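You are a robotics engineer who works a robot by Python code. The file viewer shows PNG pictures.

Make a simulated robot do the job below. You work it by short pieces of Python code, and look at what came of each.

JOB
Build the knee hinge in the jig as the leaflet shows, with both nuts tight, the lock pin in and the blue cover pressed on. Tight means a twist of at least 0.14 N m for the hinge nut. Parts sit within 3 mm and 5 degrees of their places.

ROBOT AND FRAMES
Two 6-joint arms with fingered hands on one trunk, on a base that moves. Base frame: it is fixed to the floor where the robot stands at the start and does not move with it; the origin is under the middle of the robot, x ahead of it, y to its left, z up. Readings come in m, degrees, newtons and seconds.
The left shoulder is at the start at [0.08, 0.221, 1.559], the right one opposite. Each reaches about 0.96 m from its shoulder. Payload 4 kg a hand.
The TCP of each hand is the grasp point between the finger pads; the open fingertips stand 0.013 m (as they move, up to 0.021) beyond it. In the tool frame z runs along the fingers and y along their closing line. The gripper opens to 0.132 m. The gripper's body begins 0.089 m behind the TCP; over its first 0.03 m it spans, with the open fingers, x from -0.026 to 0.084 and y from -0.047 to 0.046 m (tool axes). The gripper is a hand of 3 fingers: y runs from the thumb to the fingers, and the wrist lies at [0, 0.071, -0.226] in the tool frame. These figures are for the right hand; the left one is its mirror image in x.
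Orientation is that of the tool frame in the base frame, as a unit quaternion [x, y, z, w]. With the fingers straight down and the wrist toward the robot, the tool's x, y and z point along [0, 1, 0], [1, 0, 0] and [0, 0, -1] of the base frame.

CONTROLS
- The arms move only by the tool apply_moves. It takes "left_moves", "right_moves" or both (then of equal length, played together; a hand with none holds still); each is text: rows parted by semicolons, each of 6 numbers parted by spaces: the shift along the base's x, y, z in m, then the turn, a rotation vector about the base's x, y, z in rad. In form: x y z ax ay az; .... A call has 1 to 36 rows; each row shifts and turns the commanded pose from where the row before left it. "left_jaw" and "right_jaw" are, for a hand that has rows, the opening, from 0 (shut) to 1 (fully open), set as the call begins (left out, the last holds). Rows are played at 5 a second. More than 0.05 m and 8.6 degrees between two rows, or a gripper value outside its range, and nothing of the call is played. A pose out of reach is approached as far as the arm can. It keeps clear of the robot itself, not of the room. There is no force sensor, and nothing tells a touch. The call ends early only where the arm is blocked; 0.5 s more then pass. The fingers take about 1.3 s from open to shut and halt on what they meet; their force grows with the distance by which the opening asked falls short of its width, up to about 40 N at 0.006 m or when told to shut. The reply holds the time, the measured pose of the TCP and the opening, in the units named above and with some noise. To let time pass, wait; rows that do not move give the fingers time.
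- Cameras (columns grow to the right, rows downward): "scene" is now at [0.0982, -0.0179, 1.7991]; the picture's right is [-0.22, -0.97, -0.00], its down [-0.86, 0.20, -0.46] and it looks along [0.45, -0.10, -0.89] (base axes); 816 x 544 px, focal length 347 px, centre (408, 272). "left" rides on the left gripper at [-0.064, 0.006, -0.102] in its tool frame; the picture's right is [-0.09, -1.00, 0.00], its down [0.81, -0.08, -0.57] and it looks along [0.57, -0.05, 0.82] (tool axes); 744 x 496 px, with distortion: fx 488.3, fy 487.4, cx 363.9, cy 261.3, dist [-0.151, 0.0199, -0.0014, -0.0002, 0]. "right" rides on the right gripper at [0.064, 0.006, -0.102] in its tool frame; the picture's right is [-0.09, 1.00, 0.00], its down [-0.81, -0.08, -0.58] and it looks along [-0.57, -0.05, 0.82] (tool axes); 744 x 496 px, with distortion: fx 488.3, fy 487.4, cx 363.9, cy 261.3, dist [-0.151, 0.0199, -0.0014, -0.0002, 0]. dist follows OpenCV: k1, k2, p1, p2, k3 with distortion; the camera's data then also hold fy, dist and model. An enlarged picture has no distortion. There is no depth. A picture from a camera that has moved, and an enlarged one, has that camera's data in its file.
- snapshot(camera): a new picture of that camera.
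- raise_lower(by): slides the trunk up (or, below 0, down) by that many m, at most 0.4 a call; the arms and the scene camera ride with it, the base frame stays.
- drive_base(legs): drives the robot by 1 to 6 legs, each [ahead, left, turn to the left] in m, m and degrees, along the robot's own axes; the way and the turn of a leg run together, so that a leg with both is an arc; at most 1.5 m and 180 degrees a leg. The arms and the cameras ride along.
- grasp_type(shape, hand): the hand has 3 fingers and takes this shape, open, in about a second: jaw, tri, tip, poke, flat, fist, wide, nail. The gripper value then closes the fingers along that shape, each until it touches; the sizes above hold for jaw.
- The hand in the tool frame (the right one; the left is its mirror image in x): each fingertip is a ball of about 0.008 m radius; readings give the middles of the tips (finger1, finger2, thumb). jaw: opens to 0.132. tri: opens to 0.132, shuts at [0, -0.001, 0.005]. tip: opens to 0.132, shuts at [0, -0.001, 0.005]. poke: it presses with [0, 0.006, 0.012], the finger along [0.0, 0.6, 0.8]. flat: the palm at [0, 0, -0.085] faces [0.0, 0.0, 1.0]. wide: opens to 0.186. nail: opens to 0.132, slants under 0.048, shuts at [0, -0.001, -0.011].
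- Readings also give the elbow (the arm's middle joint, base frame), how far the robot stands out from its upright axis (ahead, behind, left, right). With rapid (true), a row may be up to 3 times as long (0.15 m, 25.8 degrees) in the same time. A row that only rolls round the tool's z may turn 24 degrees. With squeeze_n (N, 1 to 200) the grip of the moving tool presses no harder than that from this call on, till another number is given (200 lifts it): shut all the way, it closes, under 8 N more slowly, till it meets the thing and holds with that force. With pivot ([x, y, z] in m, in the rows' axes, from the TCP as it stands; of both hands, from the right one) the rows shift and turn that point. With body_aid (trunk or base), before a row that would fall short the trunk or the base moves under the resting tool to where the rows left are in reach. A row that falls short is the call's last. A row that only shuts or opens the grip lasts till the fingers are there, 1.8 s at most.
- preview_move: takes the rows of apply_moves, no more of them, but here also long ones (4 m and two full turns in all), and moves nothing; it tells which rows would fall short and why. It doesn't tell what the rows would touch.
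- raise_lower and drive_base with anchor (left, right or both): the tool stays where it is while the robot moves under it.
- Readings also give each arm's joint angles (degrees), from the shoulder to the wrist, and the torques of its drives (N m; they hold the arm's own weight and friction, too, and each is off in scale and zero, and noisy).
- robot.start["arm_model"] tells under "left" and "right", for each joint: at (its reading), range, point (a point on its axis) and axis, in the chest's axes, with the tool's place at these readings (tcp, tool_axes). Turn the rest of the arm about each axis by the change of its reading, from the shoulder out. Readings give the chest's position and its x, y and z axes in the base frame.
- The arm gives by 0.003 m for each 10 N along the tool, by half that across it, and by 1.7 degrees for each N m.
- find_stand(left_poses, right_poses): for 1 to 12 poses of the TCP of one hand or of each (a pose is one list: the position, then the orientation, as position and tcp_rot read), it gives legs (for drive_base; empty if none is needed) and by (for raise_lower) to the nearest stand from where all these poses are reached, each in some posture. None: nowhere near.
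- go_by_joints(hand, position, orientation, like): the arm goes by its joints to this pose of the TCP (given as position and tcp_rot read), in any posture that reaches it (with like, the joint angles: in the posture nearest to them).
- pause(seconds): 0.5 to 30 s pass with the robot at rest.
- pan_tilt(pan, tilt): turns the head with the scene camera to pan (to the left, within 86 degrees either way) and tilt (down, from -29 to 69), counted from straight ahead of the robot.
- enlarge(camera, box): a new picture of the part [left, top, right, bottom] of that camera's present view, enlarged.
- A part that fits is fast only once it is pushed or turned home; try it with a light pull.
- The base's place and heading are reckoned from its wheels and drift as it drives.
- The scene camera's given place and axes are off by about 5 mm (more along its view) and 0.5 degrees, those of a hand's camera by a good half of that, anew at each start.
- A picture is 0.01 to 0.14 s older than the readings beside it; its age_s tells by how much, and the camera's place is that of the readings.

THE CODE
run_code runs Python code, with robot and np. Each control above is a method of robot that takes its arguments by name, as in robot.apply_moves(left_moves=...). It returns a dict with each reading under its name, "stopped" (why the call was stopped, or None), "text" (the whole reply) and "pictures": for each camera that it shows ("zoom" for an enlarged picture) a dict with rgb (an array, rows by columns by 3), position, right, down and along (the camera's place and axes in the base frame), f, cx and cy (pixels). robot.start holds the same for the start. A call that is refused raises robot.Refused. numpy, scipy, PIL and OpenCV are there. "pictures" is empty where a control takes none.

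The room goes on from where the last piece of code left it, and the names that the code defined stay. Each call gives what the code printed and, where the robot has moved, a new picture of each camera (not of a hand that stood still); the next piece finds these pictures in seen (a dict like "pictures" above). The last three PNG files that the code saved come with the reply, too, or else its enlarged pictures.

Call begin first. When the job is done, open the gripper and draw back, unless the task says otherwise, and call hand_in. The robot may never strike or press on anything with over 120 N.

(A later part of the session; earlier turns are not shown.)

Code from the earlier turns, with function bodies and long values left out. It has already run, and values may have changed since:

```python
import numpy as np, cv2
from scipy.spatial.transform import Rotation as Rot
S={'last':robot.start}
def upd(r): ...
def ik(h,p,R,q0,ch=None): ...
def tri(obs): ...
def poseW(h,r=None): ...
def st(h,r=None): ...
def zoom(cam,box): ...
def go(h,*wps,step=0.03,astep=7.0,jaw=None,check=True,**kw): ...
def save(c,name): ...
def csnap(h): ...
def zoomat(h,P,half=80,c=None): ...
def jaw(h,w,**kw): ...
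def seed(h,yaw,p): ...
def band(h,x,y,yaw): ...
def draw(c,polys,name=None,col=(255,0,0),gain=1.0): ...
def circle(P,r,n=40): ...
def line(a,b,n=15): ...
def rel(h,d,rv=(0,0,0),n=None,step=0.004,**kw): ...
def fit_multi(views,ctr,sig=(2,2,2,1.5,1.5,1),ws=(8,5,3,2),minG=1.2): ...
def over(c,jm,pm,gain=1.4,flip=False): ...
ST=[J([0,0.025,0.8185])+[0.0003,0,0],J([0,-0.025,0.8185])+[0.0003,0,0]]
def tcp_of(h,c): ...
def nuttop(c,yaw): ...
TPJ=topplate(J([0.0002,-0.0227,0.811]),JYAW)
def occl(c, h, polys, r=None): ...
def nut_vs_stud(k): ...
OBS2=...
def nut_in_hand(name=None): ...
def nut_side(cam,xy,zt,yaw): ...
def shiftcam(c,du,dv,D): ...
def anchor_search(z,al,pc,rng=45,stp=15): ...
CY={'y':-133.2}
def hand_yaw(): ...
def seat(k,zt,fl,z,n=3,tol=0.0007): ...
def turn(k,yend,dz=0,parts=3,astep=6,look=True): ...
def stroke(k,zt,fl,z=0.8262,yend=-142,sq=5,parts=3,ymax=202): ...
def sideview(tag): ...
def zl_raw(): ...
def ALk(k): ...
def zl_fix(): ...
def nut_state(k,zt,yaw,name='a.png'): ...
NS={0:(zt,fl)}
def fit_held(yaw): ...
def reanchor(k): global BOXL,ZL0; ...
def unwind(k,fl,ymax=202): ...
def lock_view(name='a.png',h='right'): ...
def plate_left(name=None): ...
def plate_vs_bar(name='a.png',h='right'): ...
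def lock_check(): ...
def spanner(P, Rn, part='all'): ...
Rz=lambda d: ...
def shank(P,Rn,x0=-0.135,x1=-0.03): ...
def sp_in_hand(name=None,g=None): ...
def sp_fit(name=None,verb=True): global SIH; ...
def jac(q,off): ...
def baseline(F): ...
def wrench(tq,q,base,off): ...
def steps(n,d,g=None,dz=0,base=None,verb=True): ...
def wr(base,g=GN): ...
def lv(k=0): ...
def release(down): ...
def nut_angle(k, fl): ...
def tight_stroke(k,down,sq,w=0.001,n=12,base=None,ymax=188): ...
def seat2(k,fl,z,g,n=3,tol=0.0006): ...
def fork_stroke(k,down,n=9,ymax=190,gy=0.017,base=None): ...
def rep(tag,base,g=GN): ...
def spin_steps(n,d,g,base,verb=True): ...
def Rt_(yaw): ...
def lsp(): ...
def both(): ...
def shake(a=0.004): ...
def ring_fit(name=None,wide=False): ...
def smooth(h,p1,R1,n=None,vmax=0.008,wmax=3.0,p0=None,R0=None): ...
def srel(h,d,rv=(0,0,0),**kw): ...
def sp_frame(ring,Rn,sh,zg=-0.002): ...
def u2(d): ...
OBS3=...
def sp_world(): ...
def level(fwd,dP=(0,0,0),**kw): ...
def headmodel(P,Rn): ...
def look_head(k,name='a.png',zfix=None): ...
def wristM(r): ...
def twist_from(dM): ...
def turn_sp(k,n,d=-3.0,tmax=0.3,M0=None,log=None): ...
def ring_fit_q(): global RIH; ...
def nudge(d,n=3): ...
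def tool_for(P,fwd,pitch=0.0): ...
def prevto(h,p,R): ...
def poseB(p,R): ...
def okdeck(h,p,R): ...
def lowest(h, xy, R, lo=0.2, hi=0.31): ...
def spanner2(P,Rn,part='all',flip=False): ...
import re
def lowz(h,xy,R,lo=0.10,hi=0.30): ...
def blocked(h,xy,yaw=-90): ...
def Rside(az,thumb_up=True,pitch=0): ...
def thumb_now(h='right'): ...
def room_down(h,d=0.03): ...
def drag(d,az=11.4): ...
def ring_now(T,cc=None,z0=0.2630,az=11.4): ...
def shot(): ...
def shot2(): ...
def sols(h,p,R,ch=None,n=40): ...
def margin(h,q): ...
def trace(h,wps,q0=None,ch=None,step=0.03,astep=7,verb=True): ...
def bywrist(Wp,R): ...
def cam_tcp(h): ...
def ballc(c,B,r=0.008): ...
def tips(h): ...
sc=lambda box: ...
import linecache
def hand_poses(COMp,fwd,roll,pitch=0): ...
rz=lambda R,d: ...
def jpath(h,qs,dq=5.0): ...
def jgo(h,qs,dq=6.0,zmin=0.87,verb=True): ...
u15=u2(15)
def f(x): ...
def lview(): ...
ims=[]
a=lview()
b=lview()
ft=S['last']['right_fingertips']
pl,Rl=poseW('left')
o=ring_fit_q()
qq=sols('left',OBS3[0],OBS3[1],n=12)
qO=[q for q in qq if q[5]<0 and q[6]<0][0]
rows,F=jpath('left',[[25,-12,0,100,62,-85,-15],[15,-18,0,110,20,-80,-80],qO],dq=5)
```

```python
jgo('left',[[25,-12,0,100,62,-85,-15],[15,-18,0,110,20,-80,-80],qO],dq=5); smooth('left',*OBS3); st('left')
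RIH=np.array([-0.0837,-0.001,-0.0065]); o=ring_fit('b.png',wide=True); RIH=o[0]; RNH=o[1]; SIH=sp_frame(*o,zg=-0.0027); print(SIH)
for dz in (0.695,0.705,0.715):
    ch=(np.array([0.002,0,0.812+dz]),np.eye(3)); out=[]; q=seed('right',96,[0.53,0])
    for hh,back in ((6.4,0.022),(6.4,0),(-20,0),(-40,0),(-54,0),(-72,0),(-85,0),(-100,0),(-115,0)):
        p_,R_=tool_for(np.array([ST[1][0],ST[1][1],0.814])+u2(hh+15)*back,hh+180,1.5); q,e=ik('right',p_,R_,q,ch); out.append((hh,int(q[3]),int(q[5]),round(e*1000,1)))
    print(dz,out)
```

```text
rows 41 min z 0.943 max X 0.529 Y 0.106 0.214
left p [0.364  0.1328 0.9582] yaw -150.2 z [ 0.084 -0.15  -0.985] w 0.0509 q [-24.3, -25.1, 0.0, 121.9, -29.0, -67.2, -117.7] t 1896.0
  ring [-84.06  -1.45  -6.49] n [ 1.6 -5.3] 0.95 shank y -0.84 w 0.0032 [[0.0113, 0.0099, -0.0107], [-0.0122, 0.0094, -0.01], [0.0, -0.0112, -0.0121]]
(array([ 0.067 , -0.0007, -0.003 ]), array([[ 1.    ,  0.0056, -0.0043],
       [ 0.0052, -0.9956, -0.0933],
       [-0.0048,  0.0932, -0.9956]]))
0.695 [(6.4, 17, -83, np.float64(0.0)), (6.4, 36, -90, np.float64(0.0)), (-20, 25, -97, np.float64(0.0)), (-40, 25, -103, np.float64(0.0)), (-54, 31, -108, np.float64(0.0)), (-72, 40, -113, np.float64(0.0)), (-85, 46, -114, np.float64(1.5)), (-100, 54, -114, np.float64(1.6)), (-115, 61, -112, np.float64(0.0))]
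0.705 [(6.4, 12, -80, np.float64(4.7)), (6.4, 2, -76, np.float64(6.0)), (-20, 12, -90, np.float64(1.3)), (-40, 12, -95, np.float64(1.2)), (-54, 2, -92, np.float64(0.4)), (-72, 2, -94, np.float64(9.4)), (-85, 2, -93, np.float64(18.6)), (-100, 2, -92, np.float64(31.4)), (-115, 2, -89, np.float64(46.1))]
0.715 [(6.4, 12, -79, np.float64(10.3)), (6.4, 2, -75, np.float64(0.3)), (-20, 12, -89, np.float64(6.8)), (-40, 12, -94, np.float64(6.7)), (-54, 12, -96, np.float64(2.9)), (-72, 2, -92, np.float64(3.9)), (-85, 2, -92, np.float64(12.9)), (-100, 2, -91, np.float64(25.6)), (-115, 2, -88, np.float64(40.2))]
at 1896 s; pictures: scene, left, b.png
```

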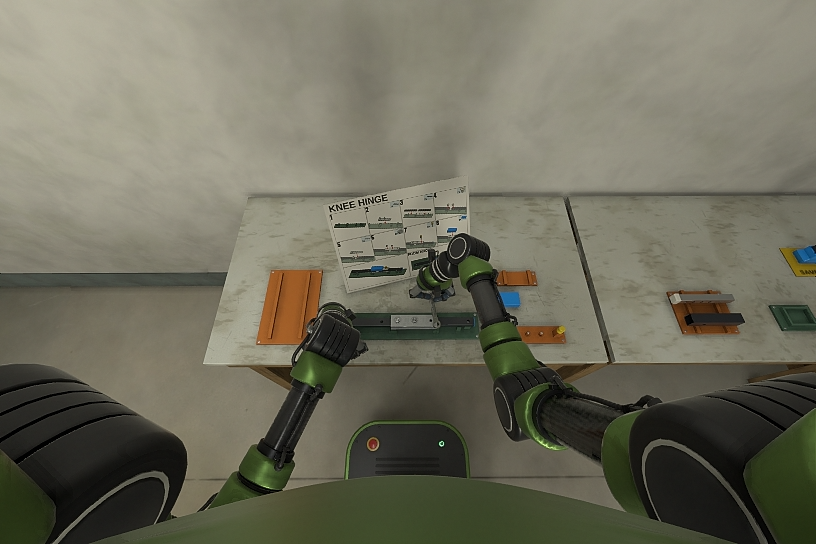

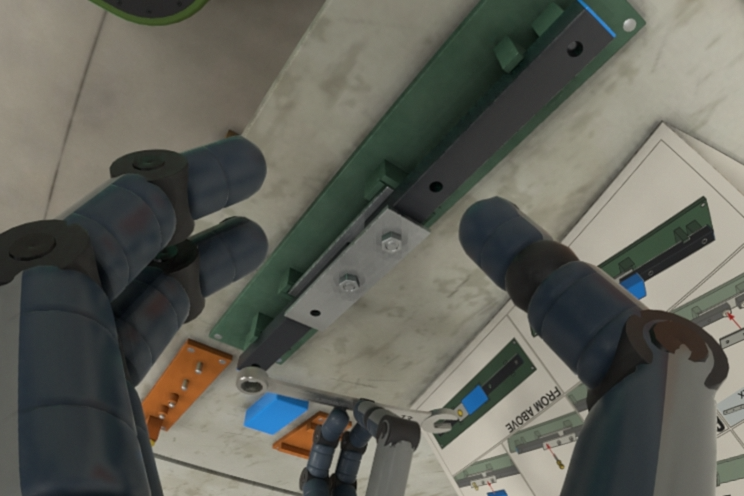

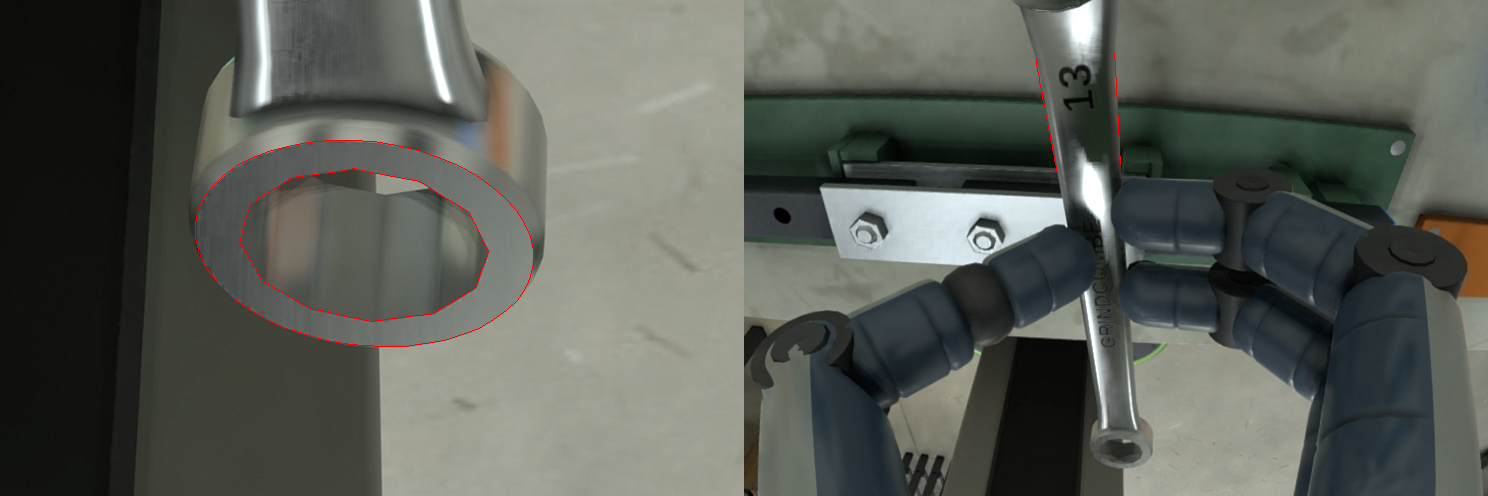

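```python
ks=sorted([k for k in linecache.cache if k.startswith('code')],key=lambda s:int(s[4:]))
hit=[k for k in ks if 'look_head(' in ''.join(linecache.cache[k][2]) and int(k[4:])<205]
print(hit)
i0=ks.index(hit[0])
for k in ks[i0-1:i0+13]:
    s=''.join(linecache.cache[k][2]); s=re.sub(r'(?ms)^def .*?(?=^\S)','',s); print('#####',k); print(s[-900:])
```

```text
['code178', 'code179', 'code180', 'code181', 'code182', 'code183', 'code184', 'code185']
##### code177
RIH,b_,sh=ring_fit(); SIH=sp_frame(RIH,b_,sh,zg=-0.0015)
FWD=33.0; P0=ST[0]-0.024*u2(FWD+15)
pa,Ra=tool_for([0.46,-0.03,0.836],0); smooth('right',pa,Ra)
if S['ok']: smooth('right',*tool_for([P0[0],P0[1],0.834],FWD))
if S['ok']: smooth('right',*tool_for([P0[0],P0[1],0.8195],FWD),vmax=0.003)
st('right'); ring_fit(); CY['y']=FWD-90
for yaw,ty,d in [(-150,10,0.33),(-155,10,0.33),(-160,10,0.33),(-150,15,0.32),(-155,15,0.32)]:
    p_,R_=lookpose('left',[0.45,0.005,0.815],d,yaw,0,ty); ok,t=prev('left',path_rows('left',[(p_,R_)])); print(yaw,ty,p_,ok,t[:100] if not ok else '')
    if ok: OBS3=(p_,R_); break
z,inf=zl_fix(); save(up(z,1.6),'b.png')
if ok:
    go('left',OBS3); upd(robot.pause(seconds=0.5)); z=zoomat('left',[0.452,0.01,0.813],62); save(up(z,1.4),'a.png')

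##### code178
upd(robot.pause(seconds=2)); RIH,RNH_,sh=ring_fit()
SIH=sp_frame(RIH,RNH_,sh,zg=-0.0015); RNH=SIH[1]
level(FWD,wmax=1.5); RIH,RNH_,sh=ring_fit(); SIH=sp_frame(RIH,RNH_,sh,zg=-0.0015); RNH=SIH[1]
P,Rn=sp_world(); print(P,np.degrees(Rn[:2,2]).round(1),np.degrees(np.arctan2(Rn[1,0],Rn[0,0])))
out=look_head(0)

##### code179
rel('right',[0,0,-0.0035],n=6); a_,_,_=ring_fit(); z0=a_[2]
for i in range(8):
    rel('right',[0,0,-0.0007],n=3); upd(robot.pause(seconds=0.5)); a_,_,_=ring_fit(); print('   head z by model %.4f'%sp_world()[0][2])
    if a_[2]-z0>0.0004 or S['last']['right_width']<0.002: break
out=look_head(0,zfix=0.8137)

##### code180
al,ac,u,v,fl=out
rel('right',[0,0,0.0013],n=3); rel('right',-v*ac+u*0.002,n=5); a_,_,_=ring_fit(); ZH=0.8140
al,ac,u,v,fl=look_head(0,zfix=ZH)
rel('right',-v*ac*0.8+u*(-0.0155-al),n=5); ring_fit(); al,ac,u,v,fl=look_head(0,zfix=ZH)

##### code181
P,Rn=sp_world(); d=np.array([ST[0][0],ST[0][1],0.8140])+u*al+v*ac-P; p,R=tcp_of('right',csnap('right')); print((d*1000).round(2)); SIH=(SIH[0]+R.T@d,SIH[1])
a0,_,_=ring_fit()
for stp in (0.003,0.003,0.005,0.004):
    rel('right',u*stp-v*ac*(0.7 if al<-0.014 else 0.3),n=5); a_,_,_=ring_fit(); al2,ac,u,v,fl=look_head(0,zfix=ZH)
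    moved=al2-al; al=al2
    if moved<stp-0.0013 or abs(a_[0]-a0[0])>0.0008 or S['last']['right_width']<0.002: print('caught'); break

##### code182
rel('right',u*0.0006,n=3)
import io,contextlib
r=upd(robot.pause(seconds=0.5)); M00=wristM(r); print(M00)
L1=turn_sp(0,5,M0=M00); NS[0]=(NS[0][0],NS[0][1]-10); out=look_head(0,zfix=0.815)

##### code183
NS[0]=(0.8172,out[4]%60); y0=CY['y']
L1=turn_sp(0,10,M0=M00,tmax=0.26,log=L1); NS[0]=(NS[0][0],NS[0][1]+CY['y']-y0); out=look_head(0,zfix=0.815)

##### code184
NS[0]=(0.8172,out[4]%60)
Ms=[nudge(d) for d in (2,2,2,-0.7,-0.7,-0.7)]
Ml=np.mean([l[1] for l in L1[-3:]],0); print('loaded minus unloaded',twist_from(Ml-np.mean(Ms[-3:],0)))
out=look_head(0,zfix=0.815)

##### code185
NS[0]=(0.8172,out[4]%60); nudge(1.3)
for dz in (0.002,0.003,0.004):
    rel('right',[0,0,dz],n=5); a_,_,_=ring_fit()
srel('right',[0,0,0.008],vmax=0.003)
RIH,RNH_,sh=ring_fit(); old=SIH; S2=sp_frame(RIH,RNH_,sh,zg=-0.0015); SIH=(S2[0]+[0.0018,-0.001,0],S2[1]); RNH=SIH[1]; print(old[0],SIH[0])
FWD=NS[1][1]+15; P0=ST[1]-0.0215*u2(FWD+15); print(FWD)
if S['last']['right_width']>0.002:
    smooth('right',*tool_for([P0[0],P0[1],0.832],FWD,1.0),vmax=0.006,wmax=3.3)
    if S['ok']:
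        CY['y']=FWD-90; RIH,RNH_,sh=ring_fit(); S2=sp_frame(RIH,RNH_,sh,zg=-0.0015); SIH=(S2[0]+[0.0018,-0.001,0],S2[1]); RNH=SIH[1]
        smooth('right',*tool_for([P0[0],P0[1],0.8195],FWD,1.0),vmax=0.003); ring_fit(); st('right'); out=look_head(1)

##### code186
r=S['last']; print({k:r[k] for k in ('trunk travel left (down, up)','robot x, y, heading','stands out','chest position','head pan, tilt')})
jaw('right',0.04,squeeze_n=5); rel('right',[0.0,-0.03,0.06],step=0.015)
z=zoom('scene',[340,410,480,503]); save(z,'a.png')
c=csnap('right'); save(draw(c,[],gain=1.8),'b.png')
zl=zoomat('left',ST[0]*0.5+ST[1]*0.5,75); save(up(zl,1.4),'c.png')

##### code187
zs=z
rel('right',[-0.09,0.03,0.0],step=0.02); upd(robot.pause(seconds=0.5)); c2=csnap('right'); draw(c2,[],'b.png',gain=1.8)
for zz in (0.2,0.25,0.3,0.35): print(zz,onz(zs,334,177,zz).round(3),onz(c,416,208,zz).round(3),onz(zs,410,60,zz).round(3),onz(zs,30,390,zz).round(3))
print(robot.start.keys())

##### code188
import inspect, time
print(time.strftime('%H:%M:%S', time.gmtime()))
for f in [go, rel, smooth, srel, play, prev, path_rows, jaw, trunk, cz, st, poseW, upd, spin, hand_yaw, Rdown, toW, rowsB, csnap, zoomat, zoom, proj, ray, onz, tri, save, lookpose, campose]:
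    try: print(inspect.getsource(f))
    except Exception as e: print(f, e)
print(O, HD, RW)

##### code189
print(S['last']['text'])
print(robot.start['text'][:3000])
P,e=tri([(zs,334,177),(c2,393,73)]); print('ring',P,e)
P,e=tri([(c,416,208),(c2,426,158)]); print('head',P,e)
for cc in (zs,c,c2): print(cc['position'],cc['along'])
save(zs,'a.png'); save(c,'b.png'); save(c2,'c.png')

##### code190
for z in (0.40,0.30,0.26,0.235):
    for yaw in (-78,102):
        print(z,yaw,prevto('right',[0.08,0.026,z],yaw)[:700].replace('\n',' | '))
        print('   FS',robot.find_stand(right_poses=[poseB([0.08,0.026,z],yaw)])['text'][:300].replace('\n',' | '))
at 1896 s; pictures: none, as the robot has not moved
```

```python
FWD=NS[1][1]+15; P0=ST[1]-0.022*u2(FWD+15); print(FWD,P0)
def refit(zg=-0.0027):
    global RIH,RNH,SIH
    o=ring_fit(wide=True); RIH=o[0]; SIH=sp_frame(*o,zg=zg); RNH=SIH[1]
smooth('right',*tool_for([0.50,-0.05,0.845],25,1.5),vmax=0.006,wmax=2.5); print(S['ok'])
if S['ok']: smooth('right',*tool_for([P0[0],P0[1],0.834],FWD,1.5),vmax=0.005,wmax=2.5)
if S['ok']:
    CY['y']=FWD-90; refit(); smooth('right',*tool_for([P0[0],P0[1],0.8195],FWD,1.5),vmax=0.003); upd(robot.pause(seconds=1)); refit(); st('right'); print(SIH[0],sp_world()[0]); out=look_head(1)
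```

```text
66.42204392236994 [ 0.4531 -0.0452  0.8185]
True
  ring [-84.36  -1.62  -6.35] n [ 1.9 -5.5] 0.97 shank y -0.80 w 0.0032 [[0.0113, 0.0099, -0.0107], [-0.0122, 0.0094, -0.01], [0.0, -0.0112, -0.0121]]
  ring [-84.21  -1.6   -6.45] n [ 1.8 -5.5] 0.96 shank y -0.79 w 0.0032 [[0.0113, 0.0099, -0.0107], [-0.0122, 0.0094, -0.01], [0.0, -0.0112, -0.0121]]
right p [ 0.4256 -0.1068  0.8203] yaw -23.4 z [-0.096  0.004 -0.995] w 0.0032 q [-11.5, 13.8, 0.0, 58.3, 24.0, -110.6, 35.9] t 1908.7
[ 0.0669 -0.0006 -0.0031] [ 0.452  -0.0433  0.8187]
(np.int64(-3), np.int64(10), 0.85) flats 51.0 jaw - flats 0.4 head - nut: along -16.40 across 6.07 z 0.8186 roll [0.5 1.7] score 56
at 1909 s; pictures: scene, right, a.png
```

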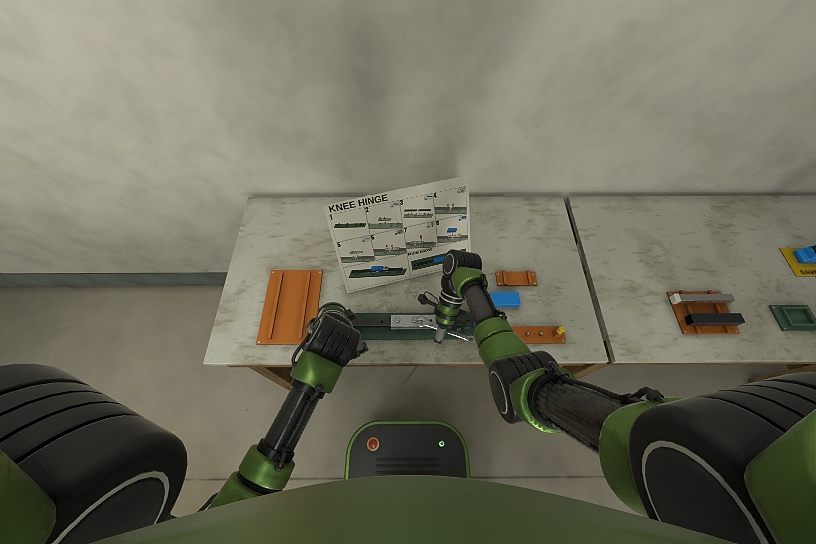

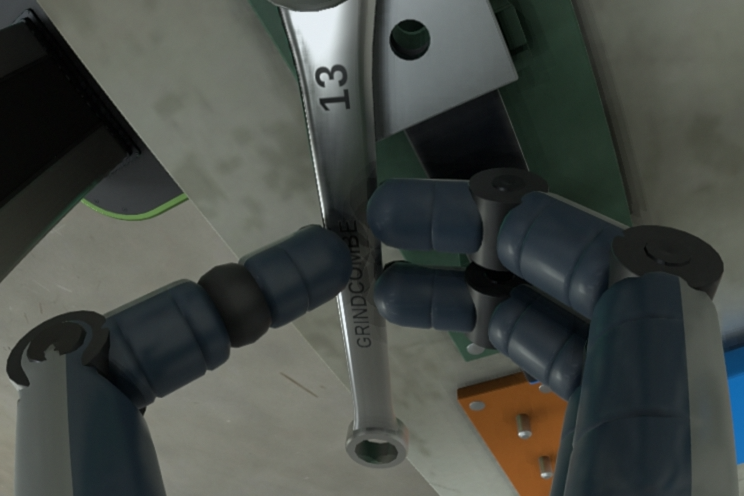

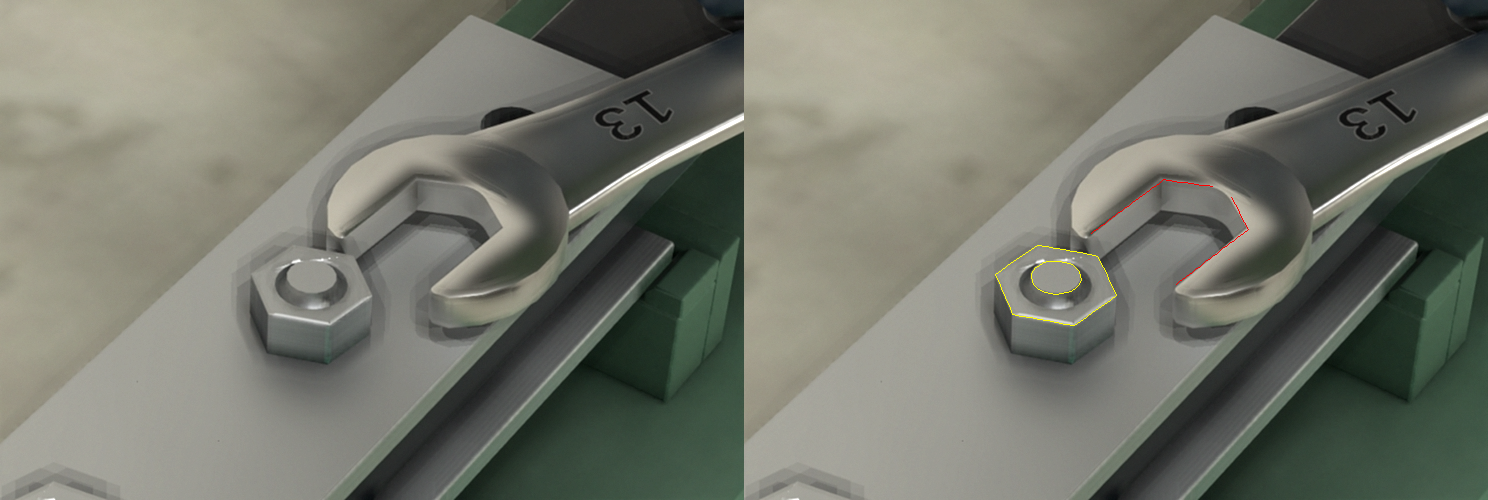

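```python
cr=csnap('right'); LH2=np.array([0.4567,-0.0704,0.811])
m=[circle(LH2,0.00435,40),line(LH2+[-0.016,-0.0183,0],LH2+[0.017,-0.0183,0],25),line(LH2+[0.018,-0.017,0],LH2+[0.018,0.002,0],20)]
zz=zoomat('right',LH2+[0.004,-0.008,0],110,cr); save(draw(zz,m,gain=1.3),'b.png')
zA=zoomat('left',ST[1]+[0,-0.01,0],62); Pn=np.array([ST[1][0],ST[1][1],0.8173]); am=nuttop(Pn,51.0)[:1]+[circle(ST[1],0.003,30)]
zA,inf=anchor_search(zA,am+[circle(ST[0],0.003,30),TPJ[0]],Pn,rng=30); print(inf)
go('left',OBS2,step=0.02); upd(robot.pause(seconds=0.7))
zB=zoomat('left',ST[1]+[0,-0.01,0],62); zB,inf=anchor_search(zB,am+[circle(ST[0],0.003,30),TPJ[0]],Pn,rng=30); print(inf)
save(np.hstack([draw(zA,am,gain=1.4),draw(zB,am,gain=1.4)]),'a.png')
```

```text
(np.int64(-3), np.int64(10), 0.84)
(np.int64(-6), np.int64(1), 0.84)
at 1912 s; pictures: scene, left, b.png, a.png
```

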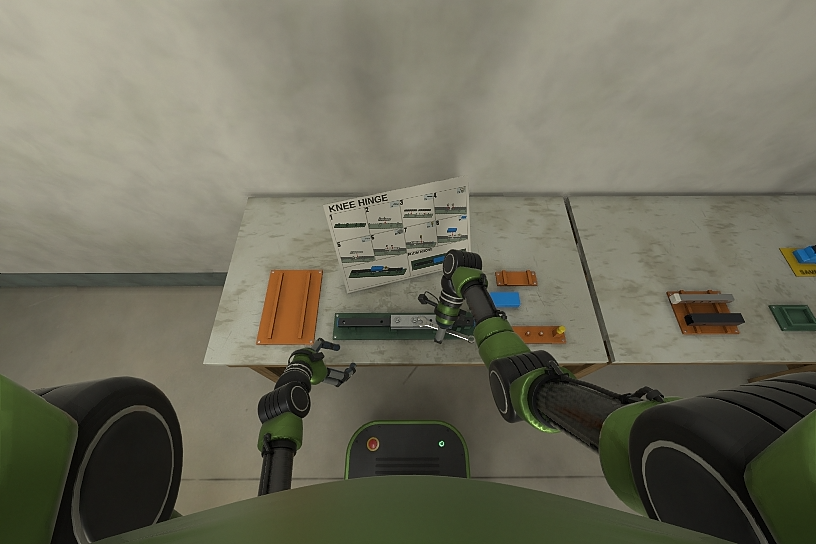

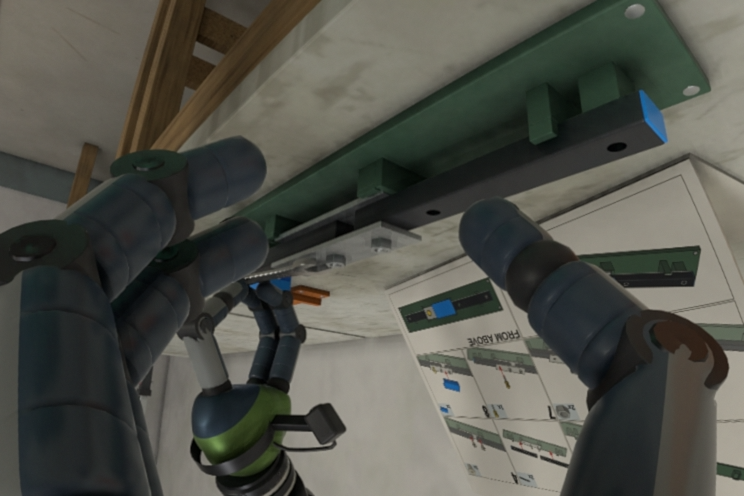

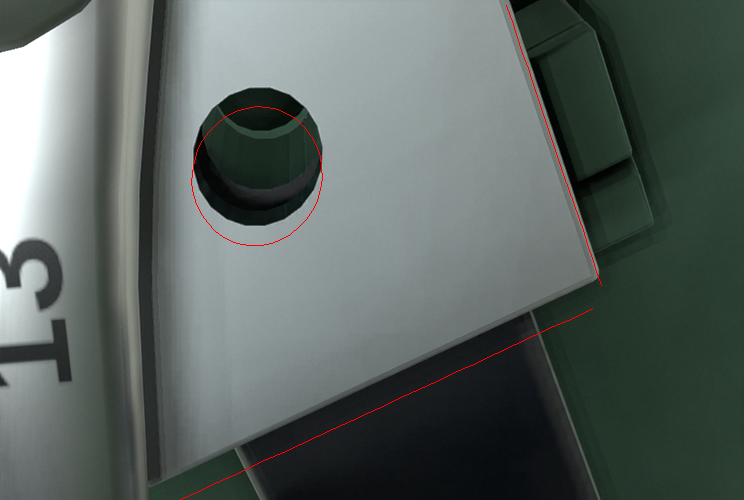

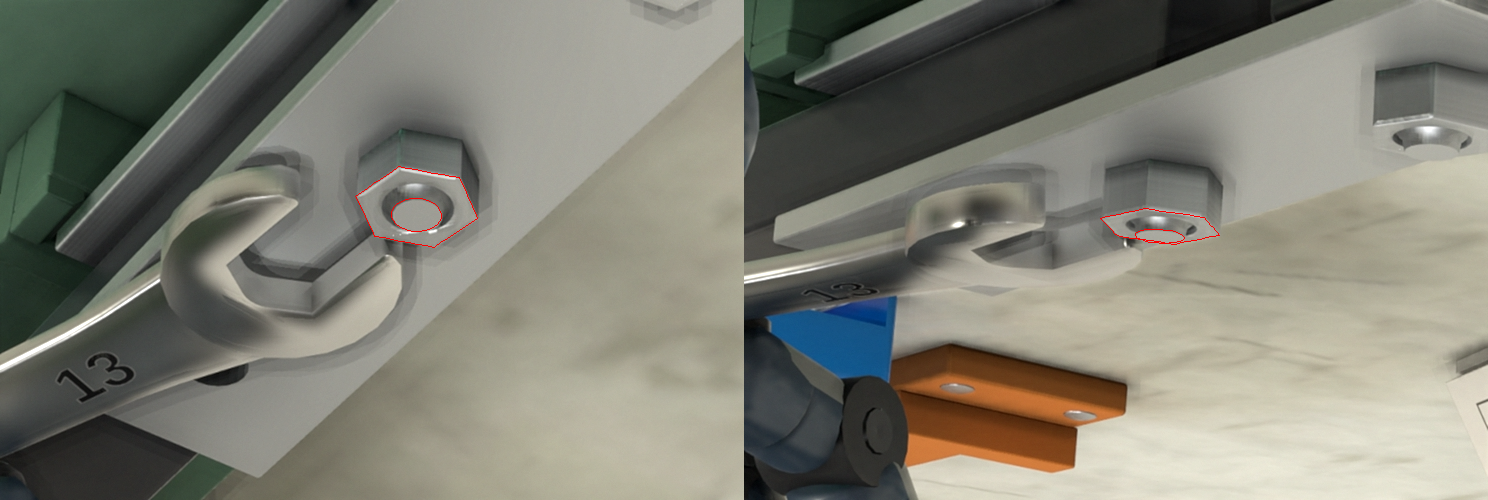

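```python
pts=[]
for a,b in (((313,315),(311,270)),((229,265),(229,252)),((298,203),(302,222))):
    P,e=tri([(zA,*a),(zB,*b)]); pts.append(P); print(P.round(4),e)
P,Rn=sp_world(); uu=Rn@u15
Hc=(pts[0]+pts[1])/2+uu*0.0038-[0,0,0.0027]; print('head',Hc,'model',P)
m=headmodel(Hc,Rn); x,tf,info=fit_multi([(zA,m),(zB,m)],Hc,sig=(0.7,0.7,0.7,2,1,0.5),ws=(5,3,2),minG=0.8); Hc=Hc+x[:3]; print(Hc,np.degrees(x[3:]),info)
d=Hc-ST[1]; u=u2(FWD+15); v=np.array([-u[1],u[0],0]); print('along %.1f across %.1f'%(d@u*1000,d@v*1000))
save(np.hstack([draw(zA,tf(m),gain=1.4),draw(zB,tf(m),gain=1.4)])[::-1,::-1],'a.png')
```

```text
[ 0.4565 -0.0465  0.8185] [0.14, 0.14]
[ 0.4422 -0.043   0.82  ] [0.03, 0.03]
[ 0.444  -0.0301  0.8182] [0.18, 0.18]
head [ 0.4499 -0.041   0.8164] model [ 0.453  -0.044   0.8186]
[ 0.4493 -0.0412  0.8162] [-0.886  1.467  0.175] {'n': 120, 'inl': 0.82, 'sd': array([0.11, 0.19, 0.09, 0.66, 0.45, 0.47])}
along -18.6 across 4.3
at 1912 s; pictures: a.png
```

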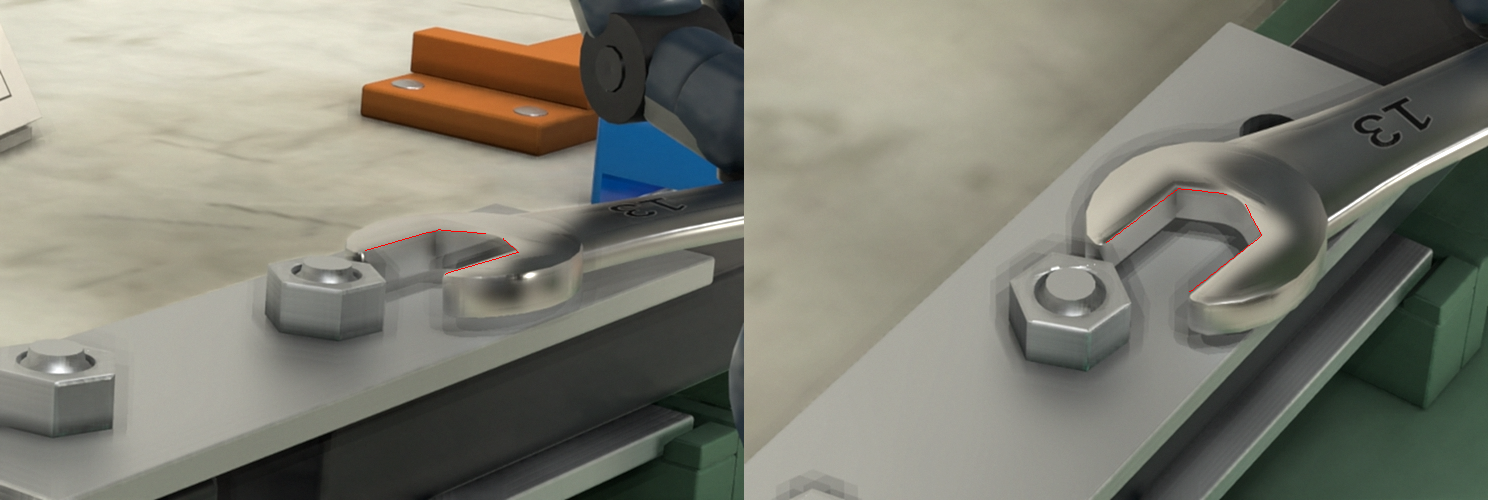

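```python
cr=csnap('right'); p,R=tcp_of('right',cr); print('head in tool by left views',(R.T@(Hc-p)*1000).round(1),'model',SIH[0]*1000, 'read-cam',((poseW('right')[0]-p)*1000).round(1))
m=[circle(LH2,0.00435,40),line(LH2+[-0.012,-0.0183,0],LH2+[0.017,-0.0183,0],25),line(LH2+[0.018,-0.017,0],LH2+[0.018,0.002,0],20)]
zz=zoomat('right',LH2+[-0.006,0.004,0],130,cr); zz['position']=cr['position']
ringW=p+R@RIH+R@[0,0,0.0042]
pl=[line(Hc+[0,0,0.002],ringW+[0,0,0.002],30),circle(Hc+[0,0,0.0027],0.0145,40)]
pl2=[line(p+R@SIH[0]+[0,0,0.002],ringW+[0,0,0.002],30),circle(p+R@SIH[0]+[0,0,0.0027],0.0145,40)]
save(np.hstack([over(zz,m+pl2,pl,1.3)[:496],over(cr,pl2,pl,1.3)]),'a.png')
print(zA['position'],zB['position'])
save(np.hstack([draw(zA,m,gain=1.4),draw(zB,m,gain=1.4)])[::-1,::-1],'b.png')
```

```text
head in tool by left views [68.1 -4.8 -0.2] model [66.8799 -0.5648 -3.0543] read-cam [ 0.3 -1.4  0.2]
[0.3166 0.1984 1.0494] [0.2604 0.2559 0.9167]
at 1912 s; pictures: a.png, b.png
```

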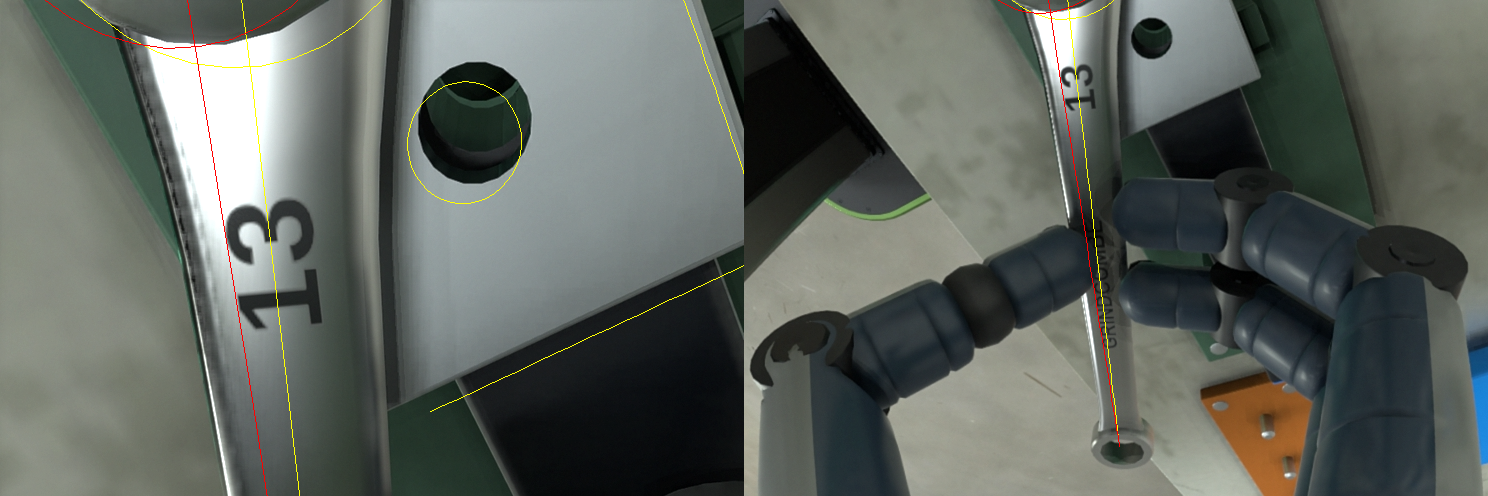

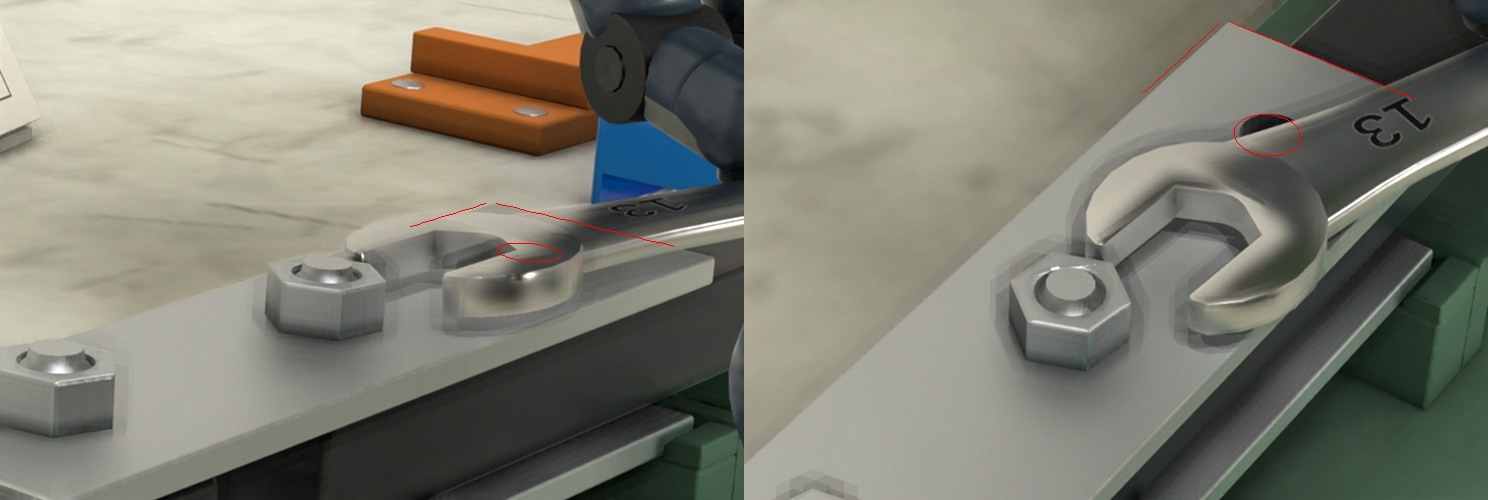

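```python
SIH=(np.array([0.0690,-0.0040,-0.0005]),SIH[1]@Rot.from_euler('y',1.3,degrees=True).as_matrix())
LPOS={'at':'OBS2'}
def lz(k,P):
    upd(robot.pause(seconds=0.6)); Pn=np.array([ST[k][0],ST[k][1],0.8173]); am=nuttop(Pn,NS[k][1])[:1]+[circle(ST[k],0.003,30)]
    z=zoomat('left',ST[k]*0.6+P*0.4,62); z,inf=anchor_search(z,am+[circle(ST[1-k],0.003,30),TPJ[0]],Pn,rng=30); return z,am,inf
def head2(k,guess,name='a.png'):
    zs_=[]
    for o in ([OBS2,OBS3] if LPOS['at']=='OBS2' else [OBS3,OBS2]):
        if zs_: go('left',o,step=0.02); LPOS['at']='OBS3' if o is OBS3 else 'OBS2'
        z,am,inf=lz(k,guess); zs_.append(z)
    Rn=sp_world()[1]; best=None
    for dz in (-0.001,0,0.001):
      for dx,dy in ((0,0),(0.001,0),(-0.001,0),(0,0.001),(0,-0.001)):
        Q=guess+[dx,dy,dz]; m=headmodel(Q,Rn); x,tf,info=fit_multi([(z,m) for z in zs_],Q,sig=(1,1,1,2,1,0.5),ws=(8,5,3,2),minG=0.8); s=info['inl']*info['n']
        if best is None or s>best[0]: best=(s,Q+x[:3],tf(m),np.degrees(x[3:]))
    fw=np.degrees(np.arctan2(Rn[1,0],Rn[0,0])); u=u2(fw+15); v=np.array([-u[1],u[0],0]); d=best[1]-ST[k]
    print('head',best[1].round(4),'along %.2f across %.2f'%(d@u*1000,d@v*1000),'rot',best[3].round(1),'score',round(best[0]),'model-true',((sp_world()[0]-best[1])*1000).round(1),'jaw dir %.1f'%(fw+15))
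    save(np.hstack([over(z,am,best[2],1.4,flip=True) for z in zs_]),name); return best[1],u,v
def move_head(dP,rv=(0,0,0),n=5):
    p,R=poseW('right'); P=p+R@SIH[0]; dR=Rot.from_rotvec(np.radians(rv)).as_matrix(); return rel('right',np.array(dP)+(P-dR@R@SIH[0]-p),rv,n=n)
tgt=np.array([ST[1][0],ST[1][1],0.8149])-u*0.0185
move_head(tgt-Hc-[0,0,tgt[2]-Hc[2]],-1.3*np.array([-np.sin(np.radians(FWD)),np.cos(np.radians(FWD)),0]),n=6); move_head([0,0,tgt[2]-Hc[2]],n=3); ring_fit()
Hc,u,v=head2(1,tgt); print(np.degrees(sp_world()[1][:,2][:2]))
```

```text
ring [-84.19  -1.1   -6.68] n [ 1.9 -3.8] 0.95 shank y -0.30 w 0.0034 [[0.0123, 0.0108, -0.0104], [-0.0122, 0.0094, -0.01], [0.0, -0.0112, -0.0121]]
head [ 0.4538 -0.0417  0.8143] along -18.52 across -0.19 rot [-0.4  1.2  0.3] score 118 model-true [-0.8  1.6  0.7] jaw dir 81.4
[0.6707 1.9412]
at 1917 s; pictures: scene, right, left, a.png
```

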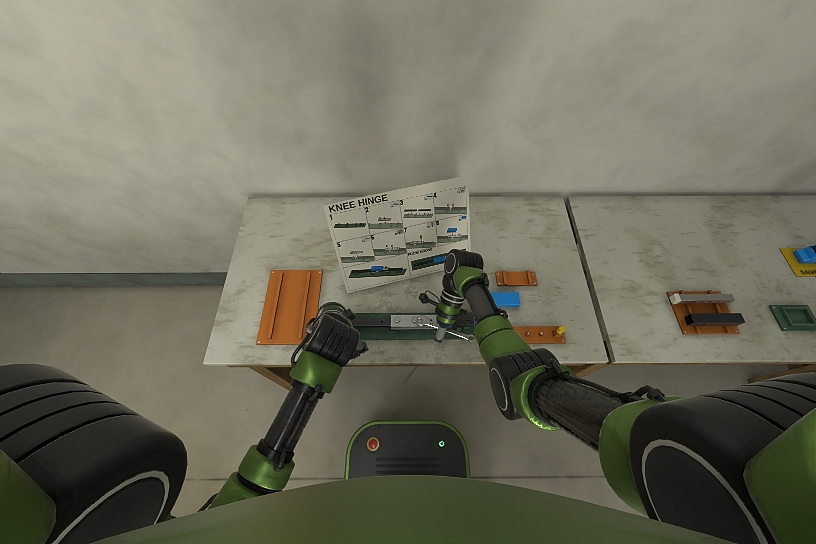

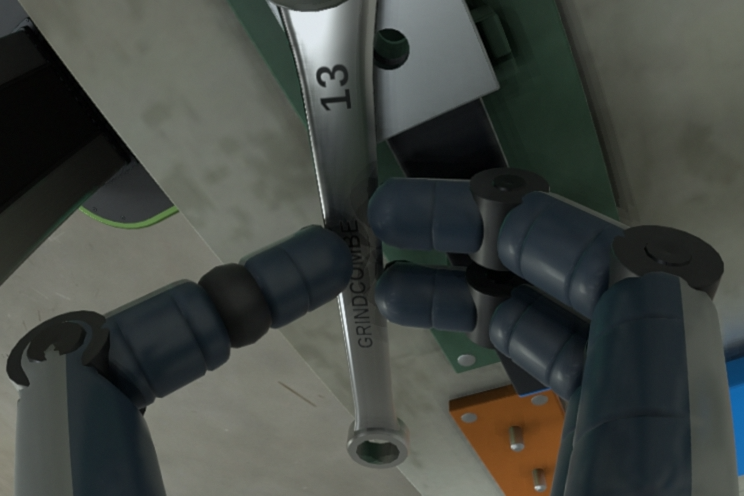

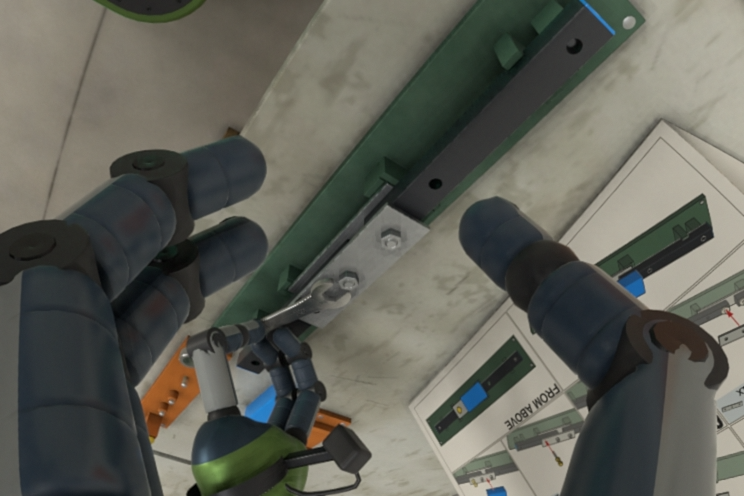

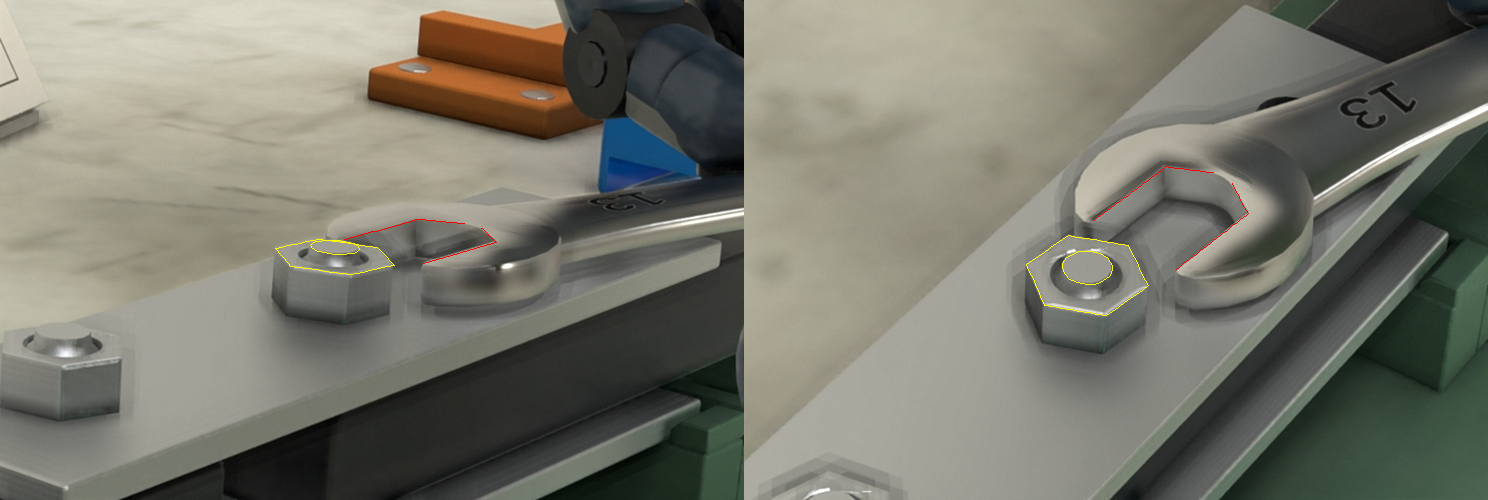

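```python
def pinch_ok():
    r=S['last']; ft=r['right_fingertips']; return r['right_width']>0.002 and min(ft[0][1],ft[1][1])>0.008
ZH=0.8145
rel('right',[0,0,0.0004],n=3); a0,_,_=ring_fit(); al,ac,u,v,fl=look_head(1,zfix=ZH)
for stp in (0.003,0.003,0.003,0.005,0.004):
    stp=min(stp,-al-0.0003)
    rel('right',u*stp-v*ac*(0.6 if al<-0.014 else 0.3),n=5); a_,_,_=ring_fit(); al2,ac,u,v,fl=look_head(1,zfix=ZH)
    moved=al2-al; al=al2
    if moved<stp-0.0013 or abs(a_[0]-a0[0])>0.0008 or not pinch_ok(): print('caught'); break
```

```text
ring [-84.22  -1.13  -6.42] n [ 1.7 -4.3] 0.96 shank y -0.31 w 0.0034 [[0.0123, 0.0108, -0.0104], [-0.0122, 0.0094, -0.01], [0.0, -0.0112, -0.0121]]
(np.int64(-14), np.int64(3), 0.82) flats 51.0 jaw - flats 0.4 head - nut: along -18.54 across 0.03 z 0.8145 roll [0.7 1.9] score 60
  ring [-84.21  -1.12  -6.42] n [ 1.7 -4.3] 0.95 shank y -0.73 w 0.0034 [[0.0123, 0.0108, -0.0104], [-0.0122, 0.0094, -0.01], [0.0, -0.0112, -0.0121]]
(np.int64(-14), np.int64(3), 0.84) flats 50.9 jaw - flats 0.5 head - nut: along -16.52 across 0.37 z 0.8145 roll [0.5 1.8] score 57
  ring [-84.18  -1.5   -6.46] n [ 1.7 -4.3] 0.96 shank y -0.55 w 0.0035 [[0.0123, 0.0108, -0.0104], [-0.0122, 0.0094, -0.01], [0.0, -0.0112, -0.0121]]
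(np.int64(-14), np.int64(3), 0.82) flats 51.0 jaw - flats 0.3 head - nut: along -13.21 across -0.28 z 0.8145 roll [0.5 1.9] score 60
  ring [-84.17  -1.44  -6.4 ] n [ 1.7 -4.4] 0.94 shank y -0.62 w 0.0035 [[0.0123, 0.0108, -0.0104], [-0.0122, 0.0094, -0.01], [0.0, -0.0112, -0.0121]]
(np.int64(-14), np.int64(2), 0.85) flats 51.3 jaw - flats -0.0 head - nut: along -10.78 across -0.57 z 0.8145 roll [0.5 2. ] score 55
  ring [-84.18  -1.66  -6.09] n [ 1.5 -5. ] 0.96 shank y -0.59 w 0.0035 [[0.0122, 0.0111, -0.0116], [-0.0122, 0.0094, -0.01], [0.0, -0.0112, -0.0121]]
(np.int64(-15), np.int64(1), 0.86) flats 51.3 jaw - flats 0.1 head - nut: along -5.22 across -0.27 z 0.8145 roll [0.6 1.8] score 47
  ring [-84.2   -1.33  -6.19] n [ 1.5 -5.4] 0.96 shank y -0.78 w 0.0035 [[0.0122, 0.0103, -0.011], [-0.0122, 0.0094, -0.01], [0.0, -0.0112, -0.0121]]
(np.int64(-14), np.int64(3), 0.76) flats 51.2 jaw - flats 0.2 head - nut: along -1.69 across -0.50 z 0.8145 roll [0.6 1.9] score 43
at 1926 s; pictures: scene, right, a.png
```

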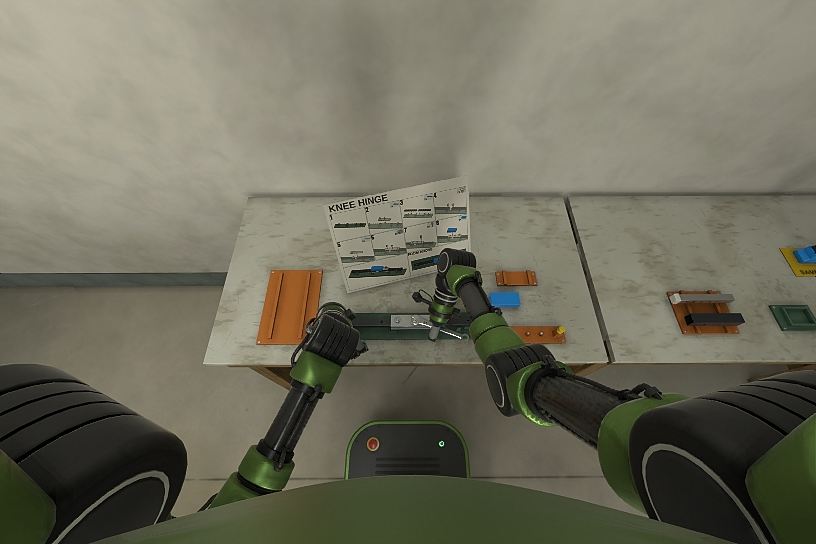

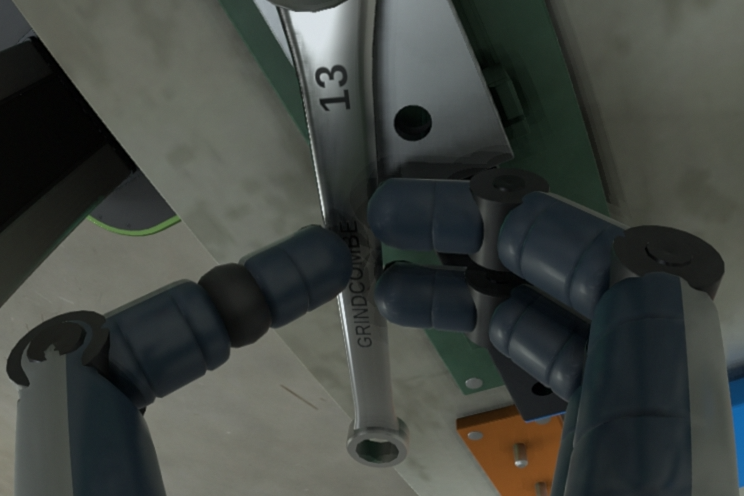

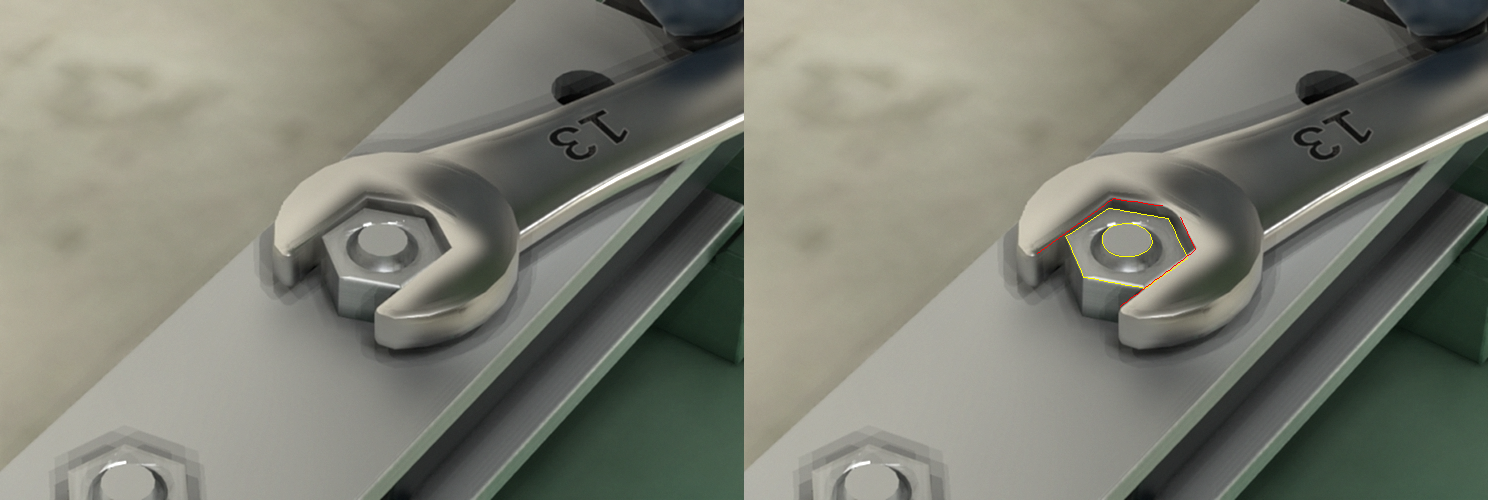

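```python
rel('right',u*0.0006,n=3); p,R=poseW('right'); SIH=(SIH[0]+R.T@u*0.0006,SIH[1]); NS[1]=(0.8174,51.2)
Ms=[]
for i in range(3): r=upd(robot.pause(seconds=0.5)); Ms.append(wristM(r))
M00=np.mean(Ms,0); print(M00,hand_yaw()); CY['y']=hand_yaw(); y0=CY['y']; YSTART=y0
L2=turn_sp(1,10,M0=M00,tmax=0.26); NS[1]=(NS[1][0],NS[1][1]+CY['y']-y0+3); out=look_head(1,zfix=0.8148)
```

```text
[1.0399 0.5488 0.2256] -23.47375573020357
yaw -26 twist -0.04 (by force -0.02) Fx -0.4 ring [-84.5  -1.6  -6.1] roll -5.4 w 0.0036 [0.011, 0.0094, -0.0112]
yaw -29 twist 0.01 (by force 0.01) Fx -0.2 ring [-84.4  -1.8  -5.7] roll -5.6 w 0.0036 [0.011, 0.0094, -0.0112]
yaw -32 twist 0.03 (by force 0.01) Fx -0.2 ring [-84.4  -1.8  -5.7] roll -5.7 w 0.0036 [0.011, 0.0094, -0.0112]
yaw -35 twist -0.05 (by force 0.02) Fx -0.5 ring [-84.4  -1.9  -5.9] roll -5.8 w 0.0036 [0.011, 0.0094, -0.0112]
yaw -38 twist -0.02 (by force 0.03) Fx -0.2 ring [-84.3  -2.   -5.8] roll -5.7 w 0.0036 [0.011, 0.0094, -0.0112]
yaw -41 twist -0.05 (by force 0.01) Fx -2.0 ring [-84.3  -2.   -6.2] roll -5.8 w 0.0036 [0.011, 0.0098, -0.0112]
yaw -44 twist -0.11 (by force 0.01) Fx -2.5 ring [-84.3  -2.   -6. ] roll -5.8 w 0.0035 [0.011, 0.0098, -0.0112]
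yaw -47 twist -0.07 (by force 0.00) Fx -1.3 ring [-84.4  -2.1  -5.6] roll -6.0 w 0.0035 [0.011, 0.0107, -0.0112]
yaw -50 twist -0.10 (by force 0.00) Fx -2.7 ring [-84.4  -2.1  -6.1] roll -6.1 w 0.0035 [0.011, 0.0107, -0.0112]
yaw -53 twist -0.11 (by force -0.02) Fx -0.9 ring [-84.3  -2.   -6.2] roll -6.1 w 0.0035 [0.011, 0.0107, -0.0112]
(np.int64(-12), np.int64(3), 0.79) flats 24.5 jaw - flats -2.9 head - nut: along -1.23 across -0.46 z 0.8148 roll [1.5 1.1] score 60
at 1947 s; pictures: scene, right, a.png
```

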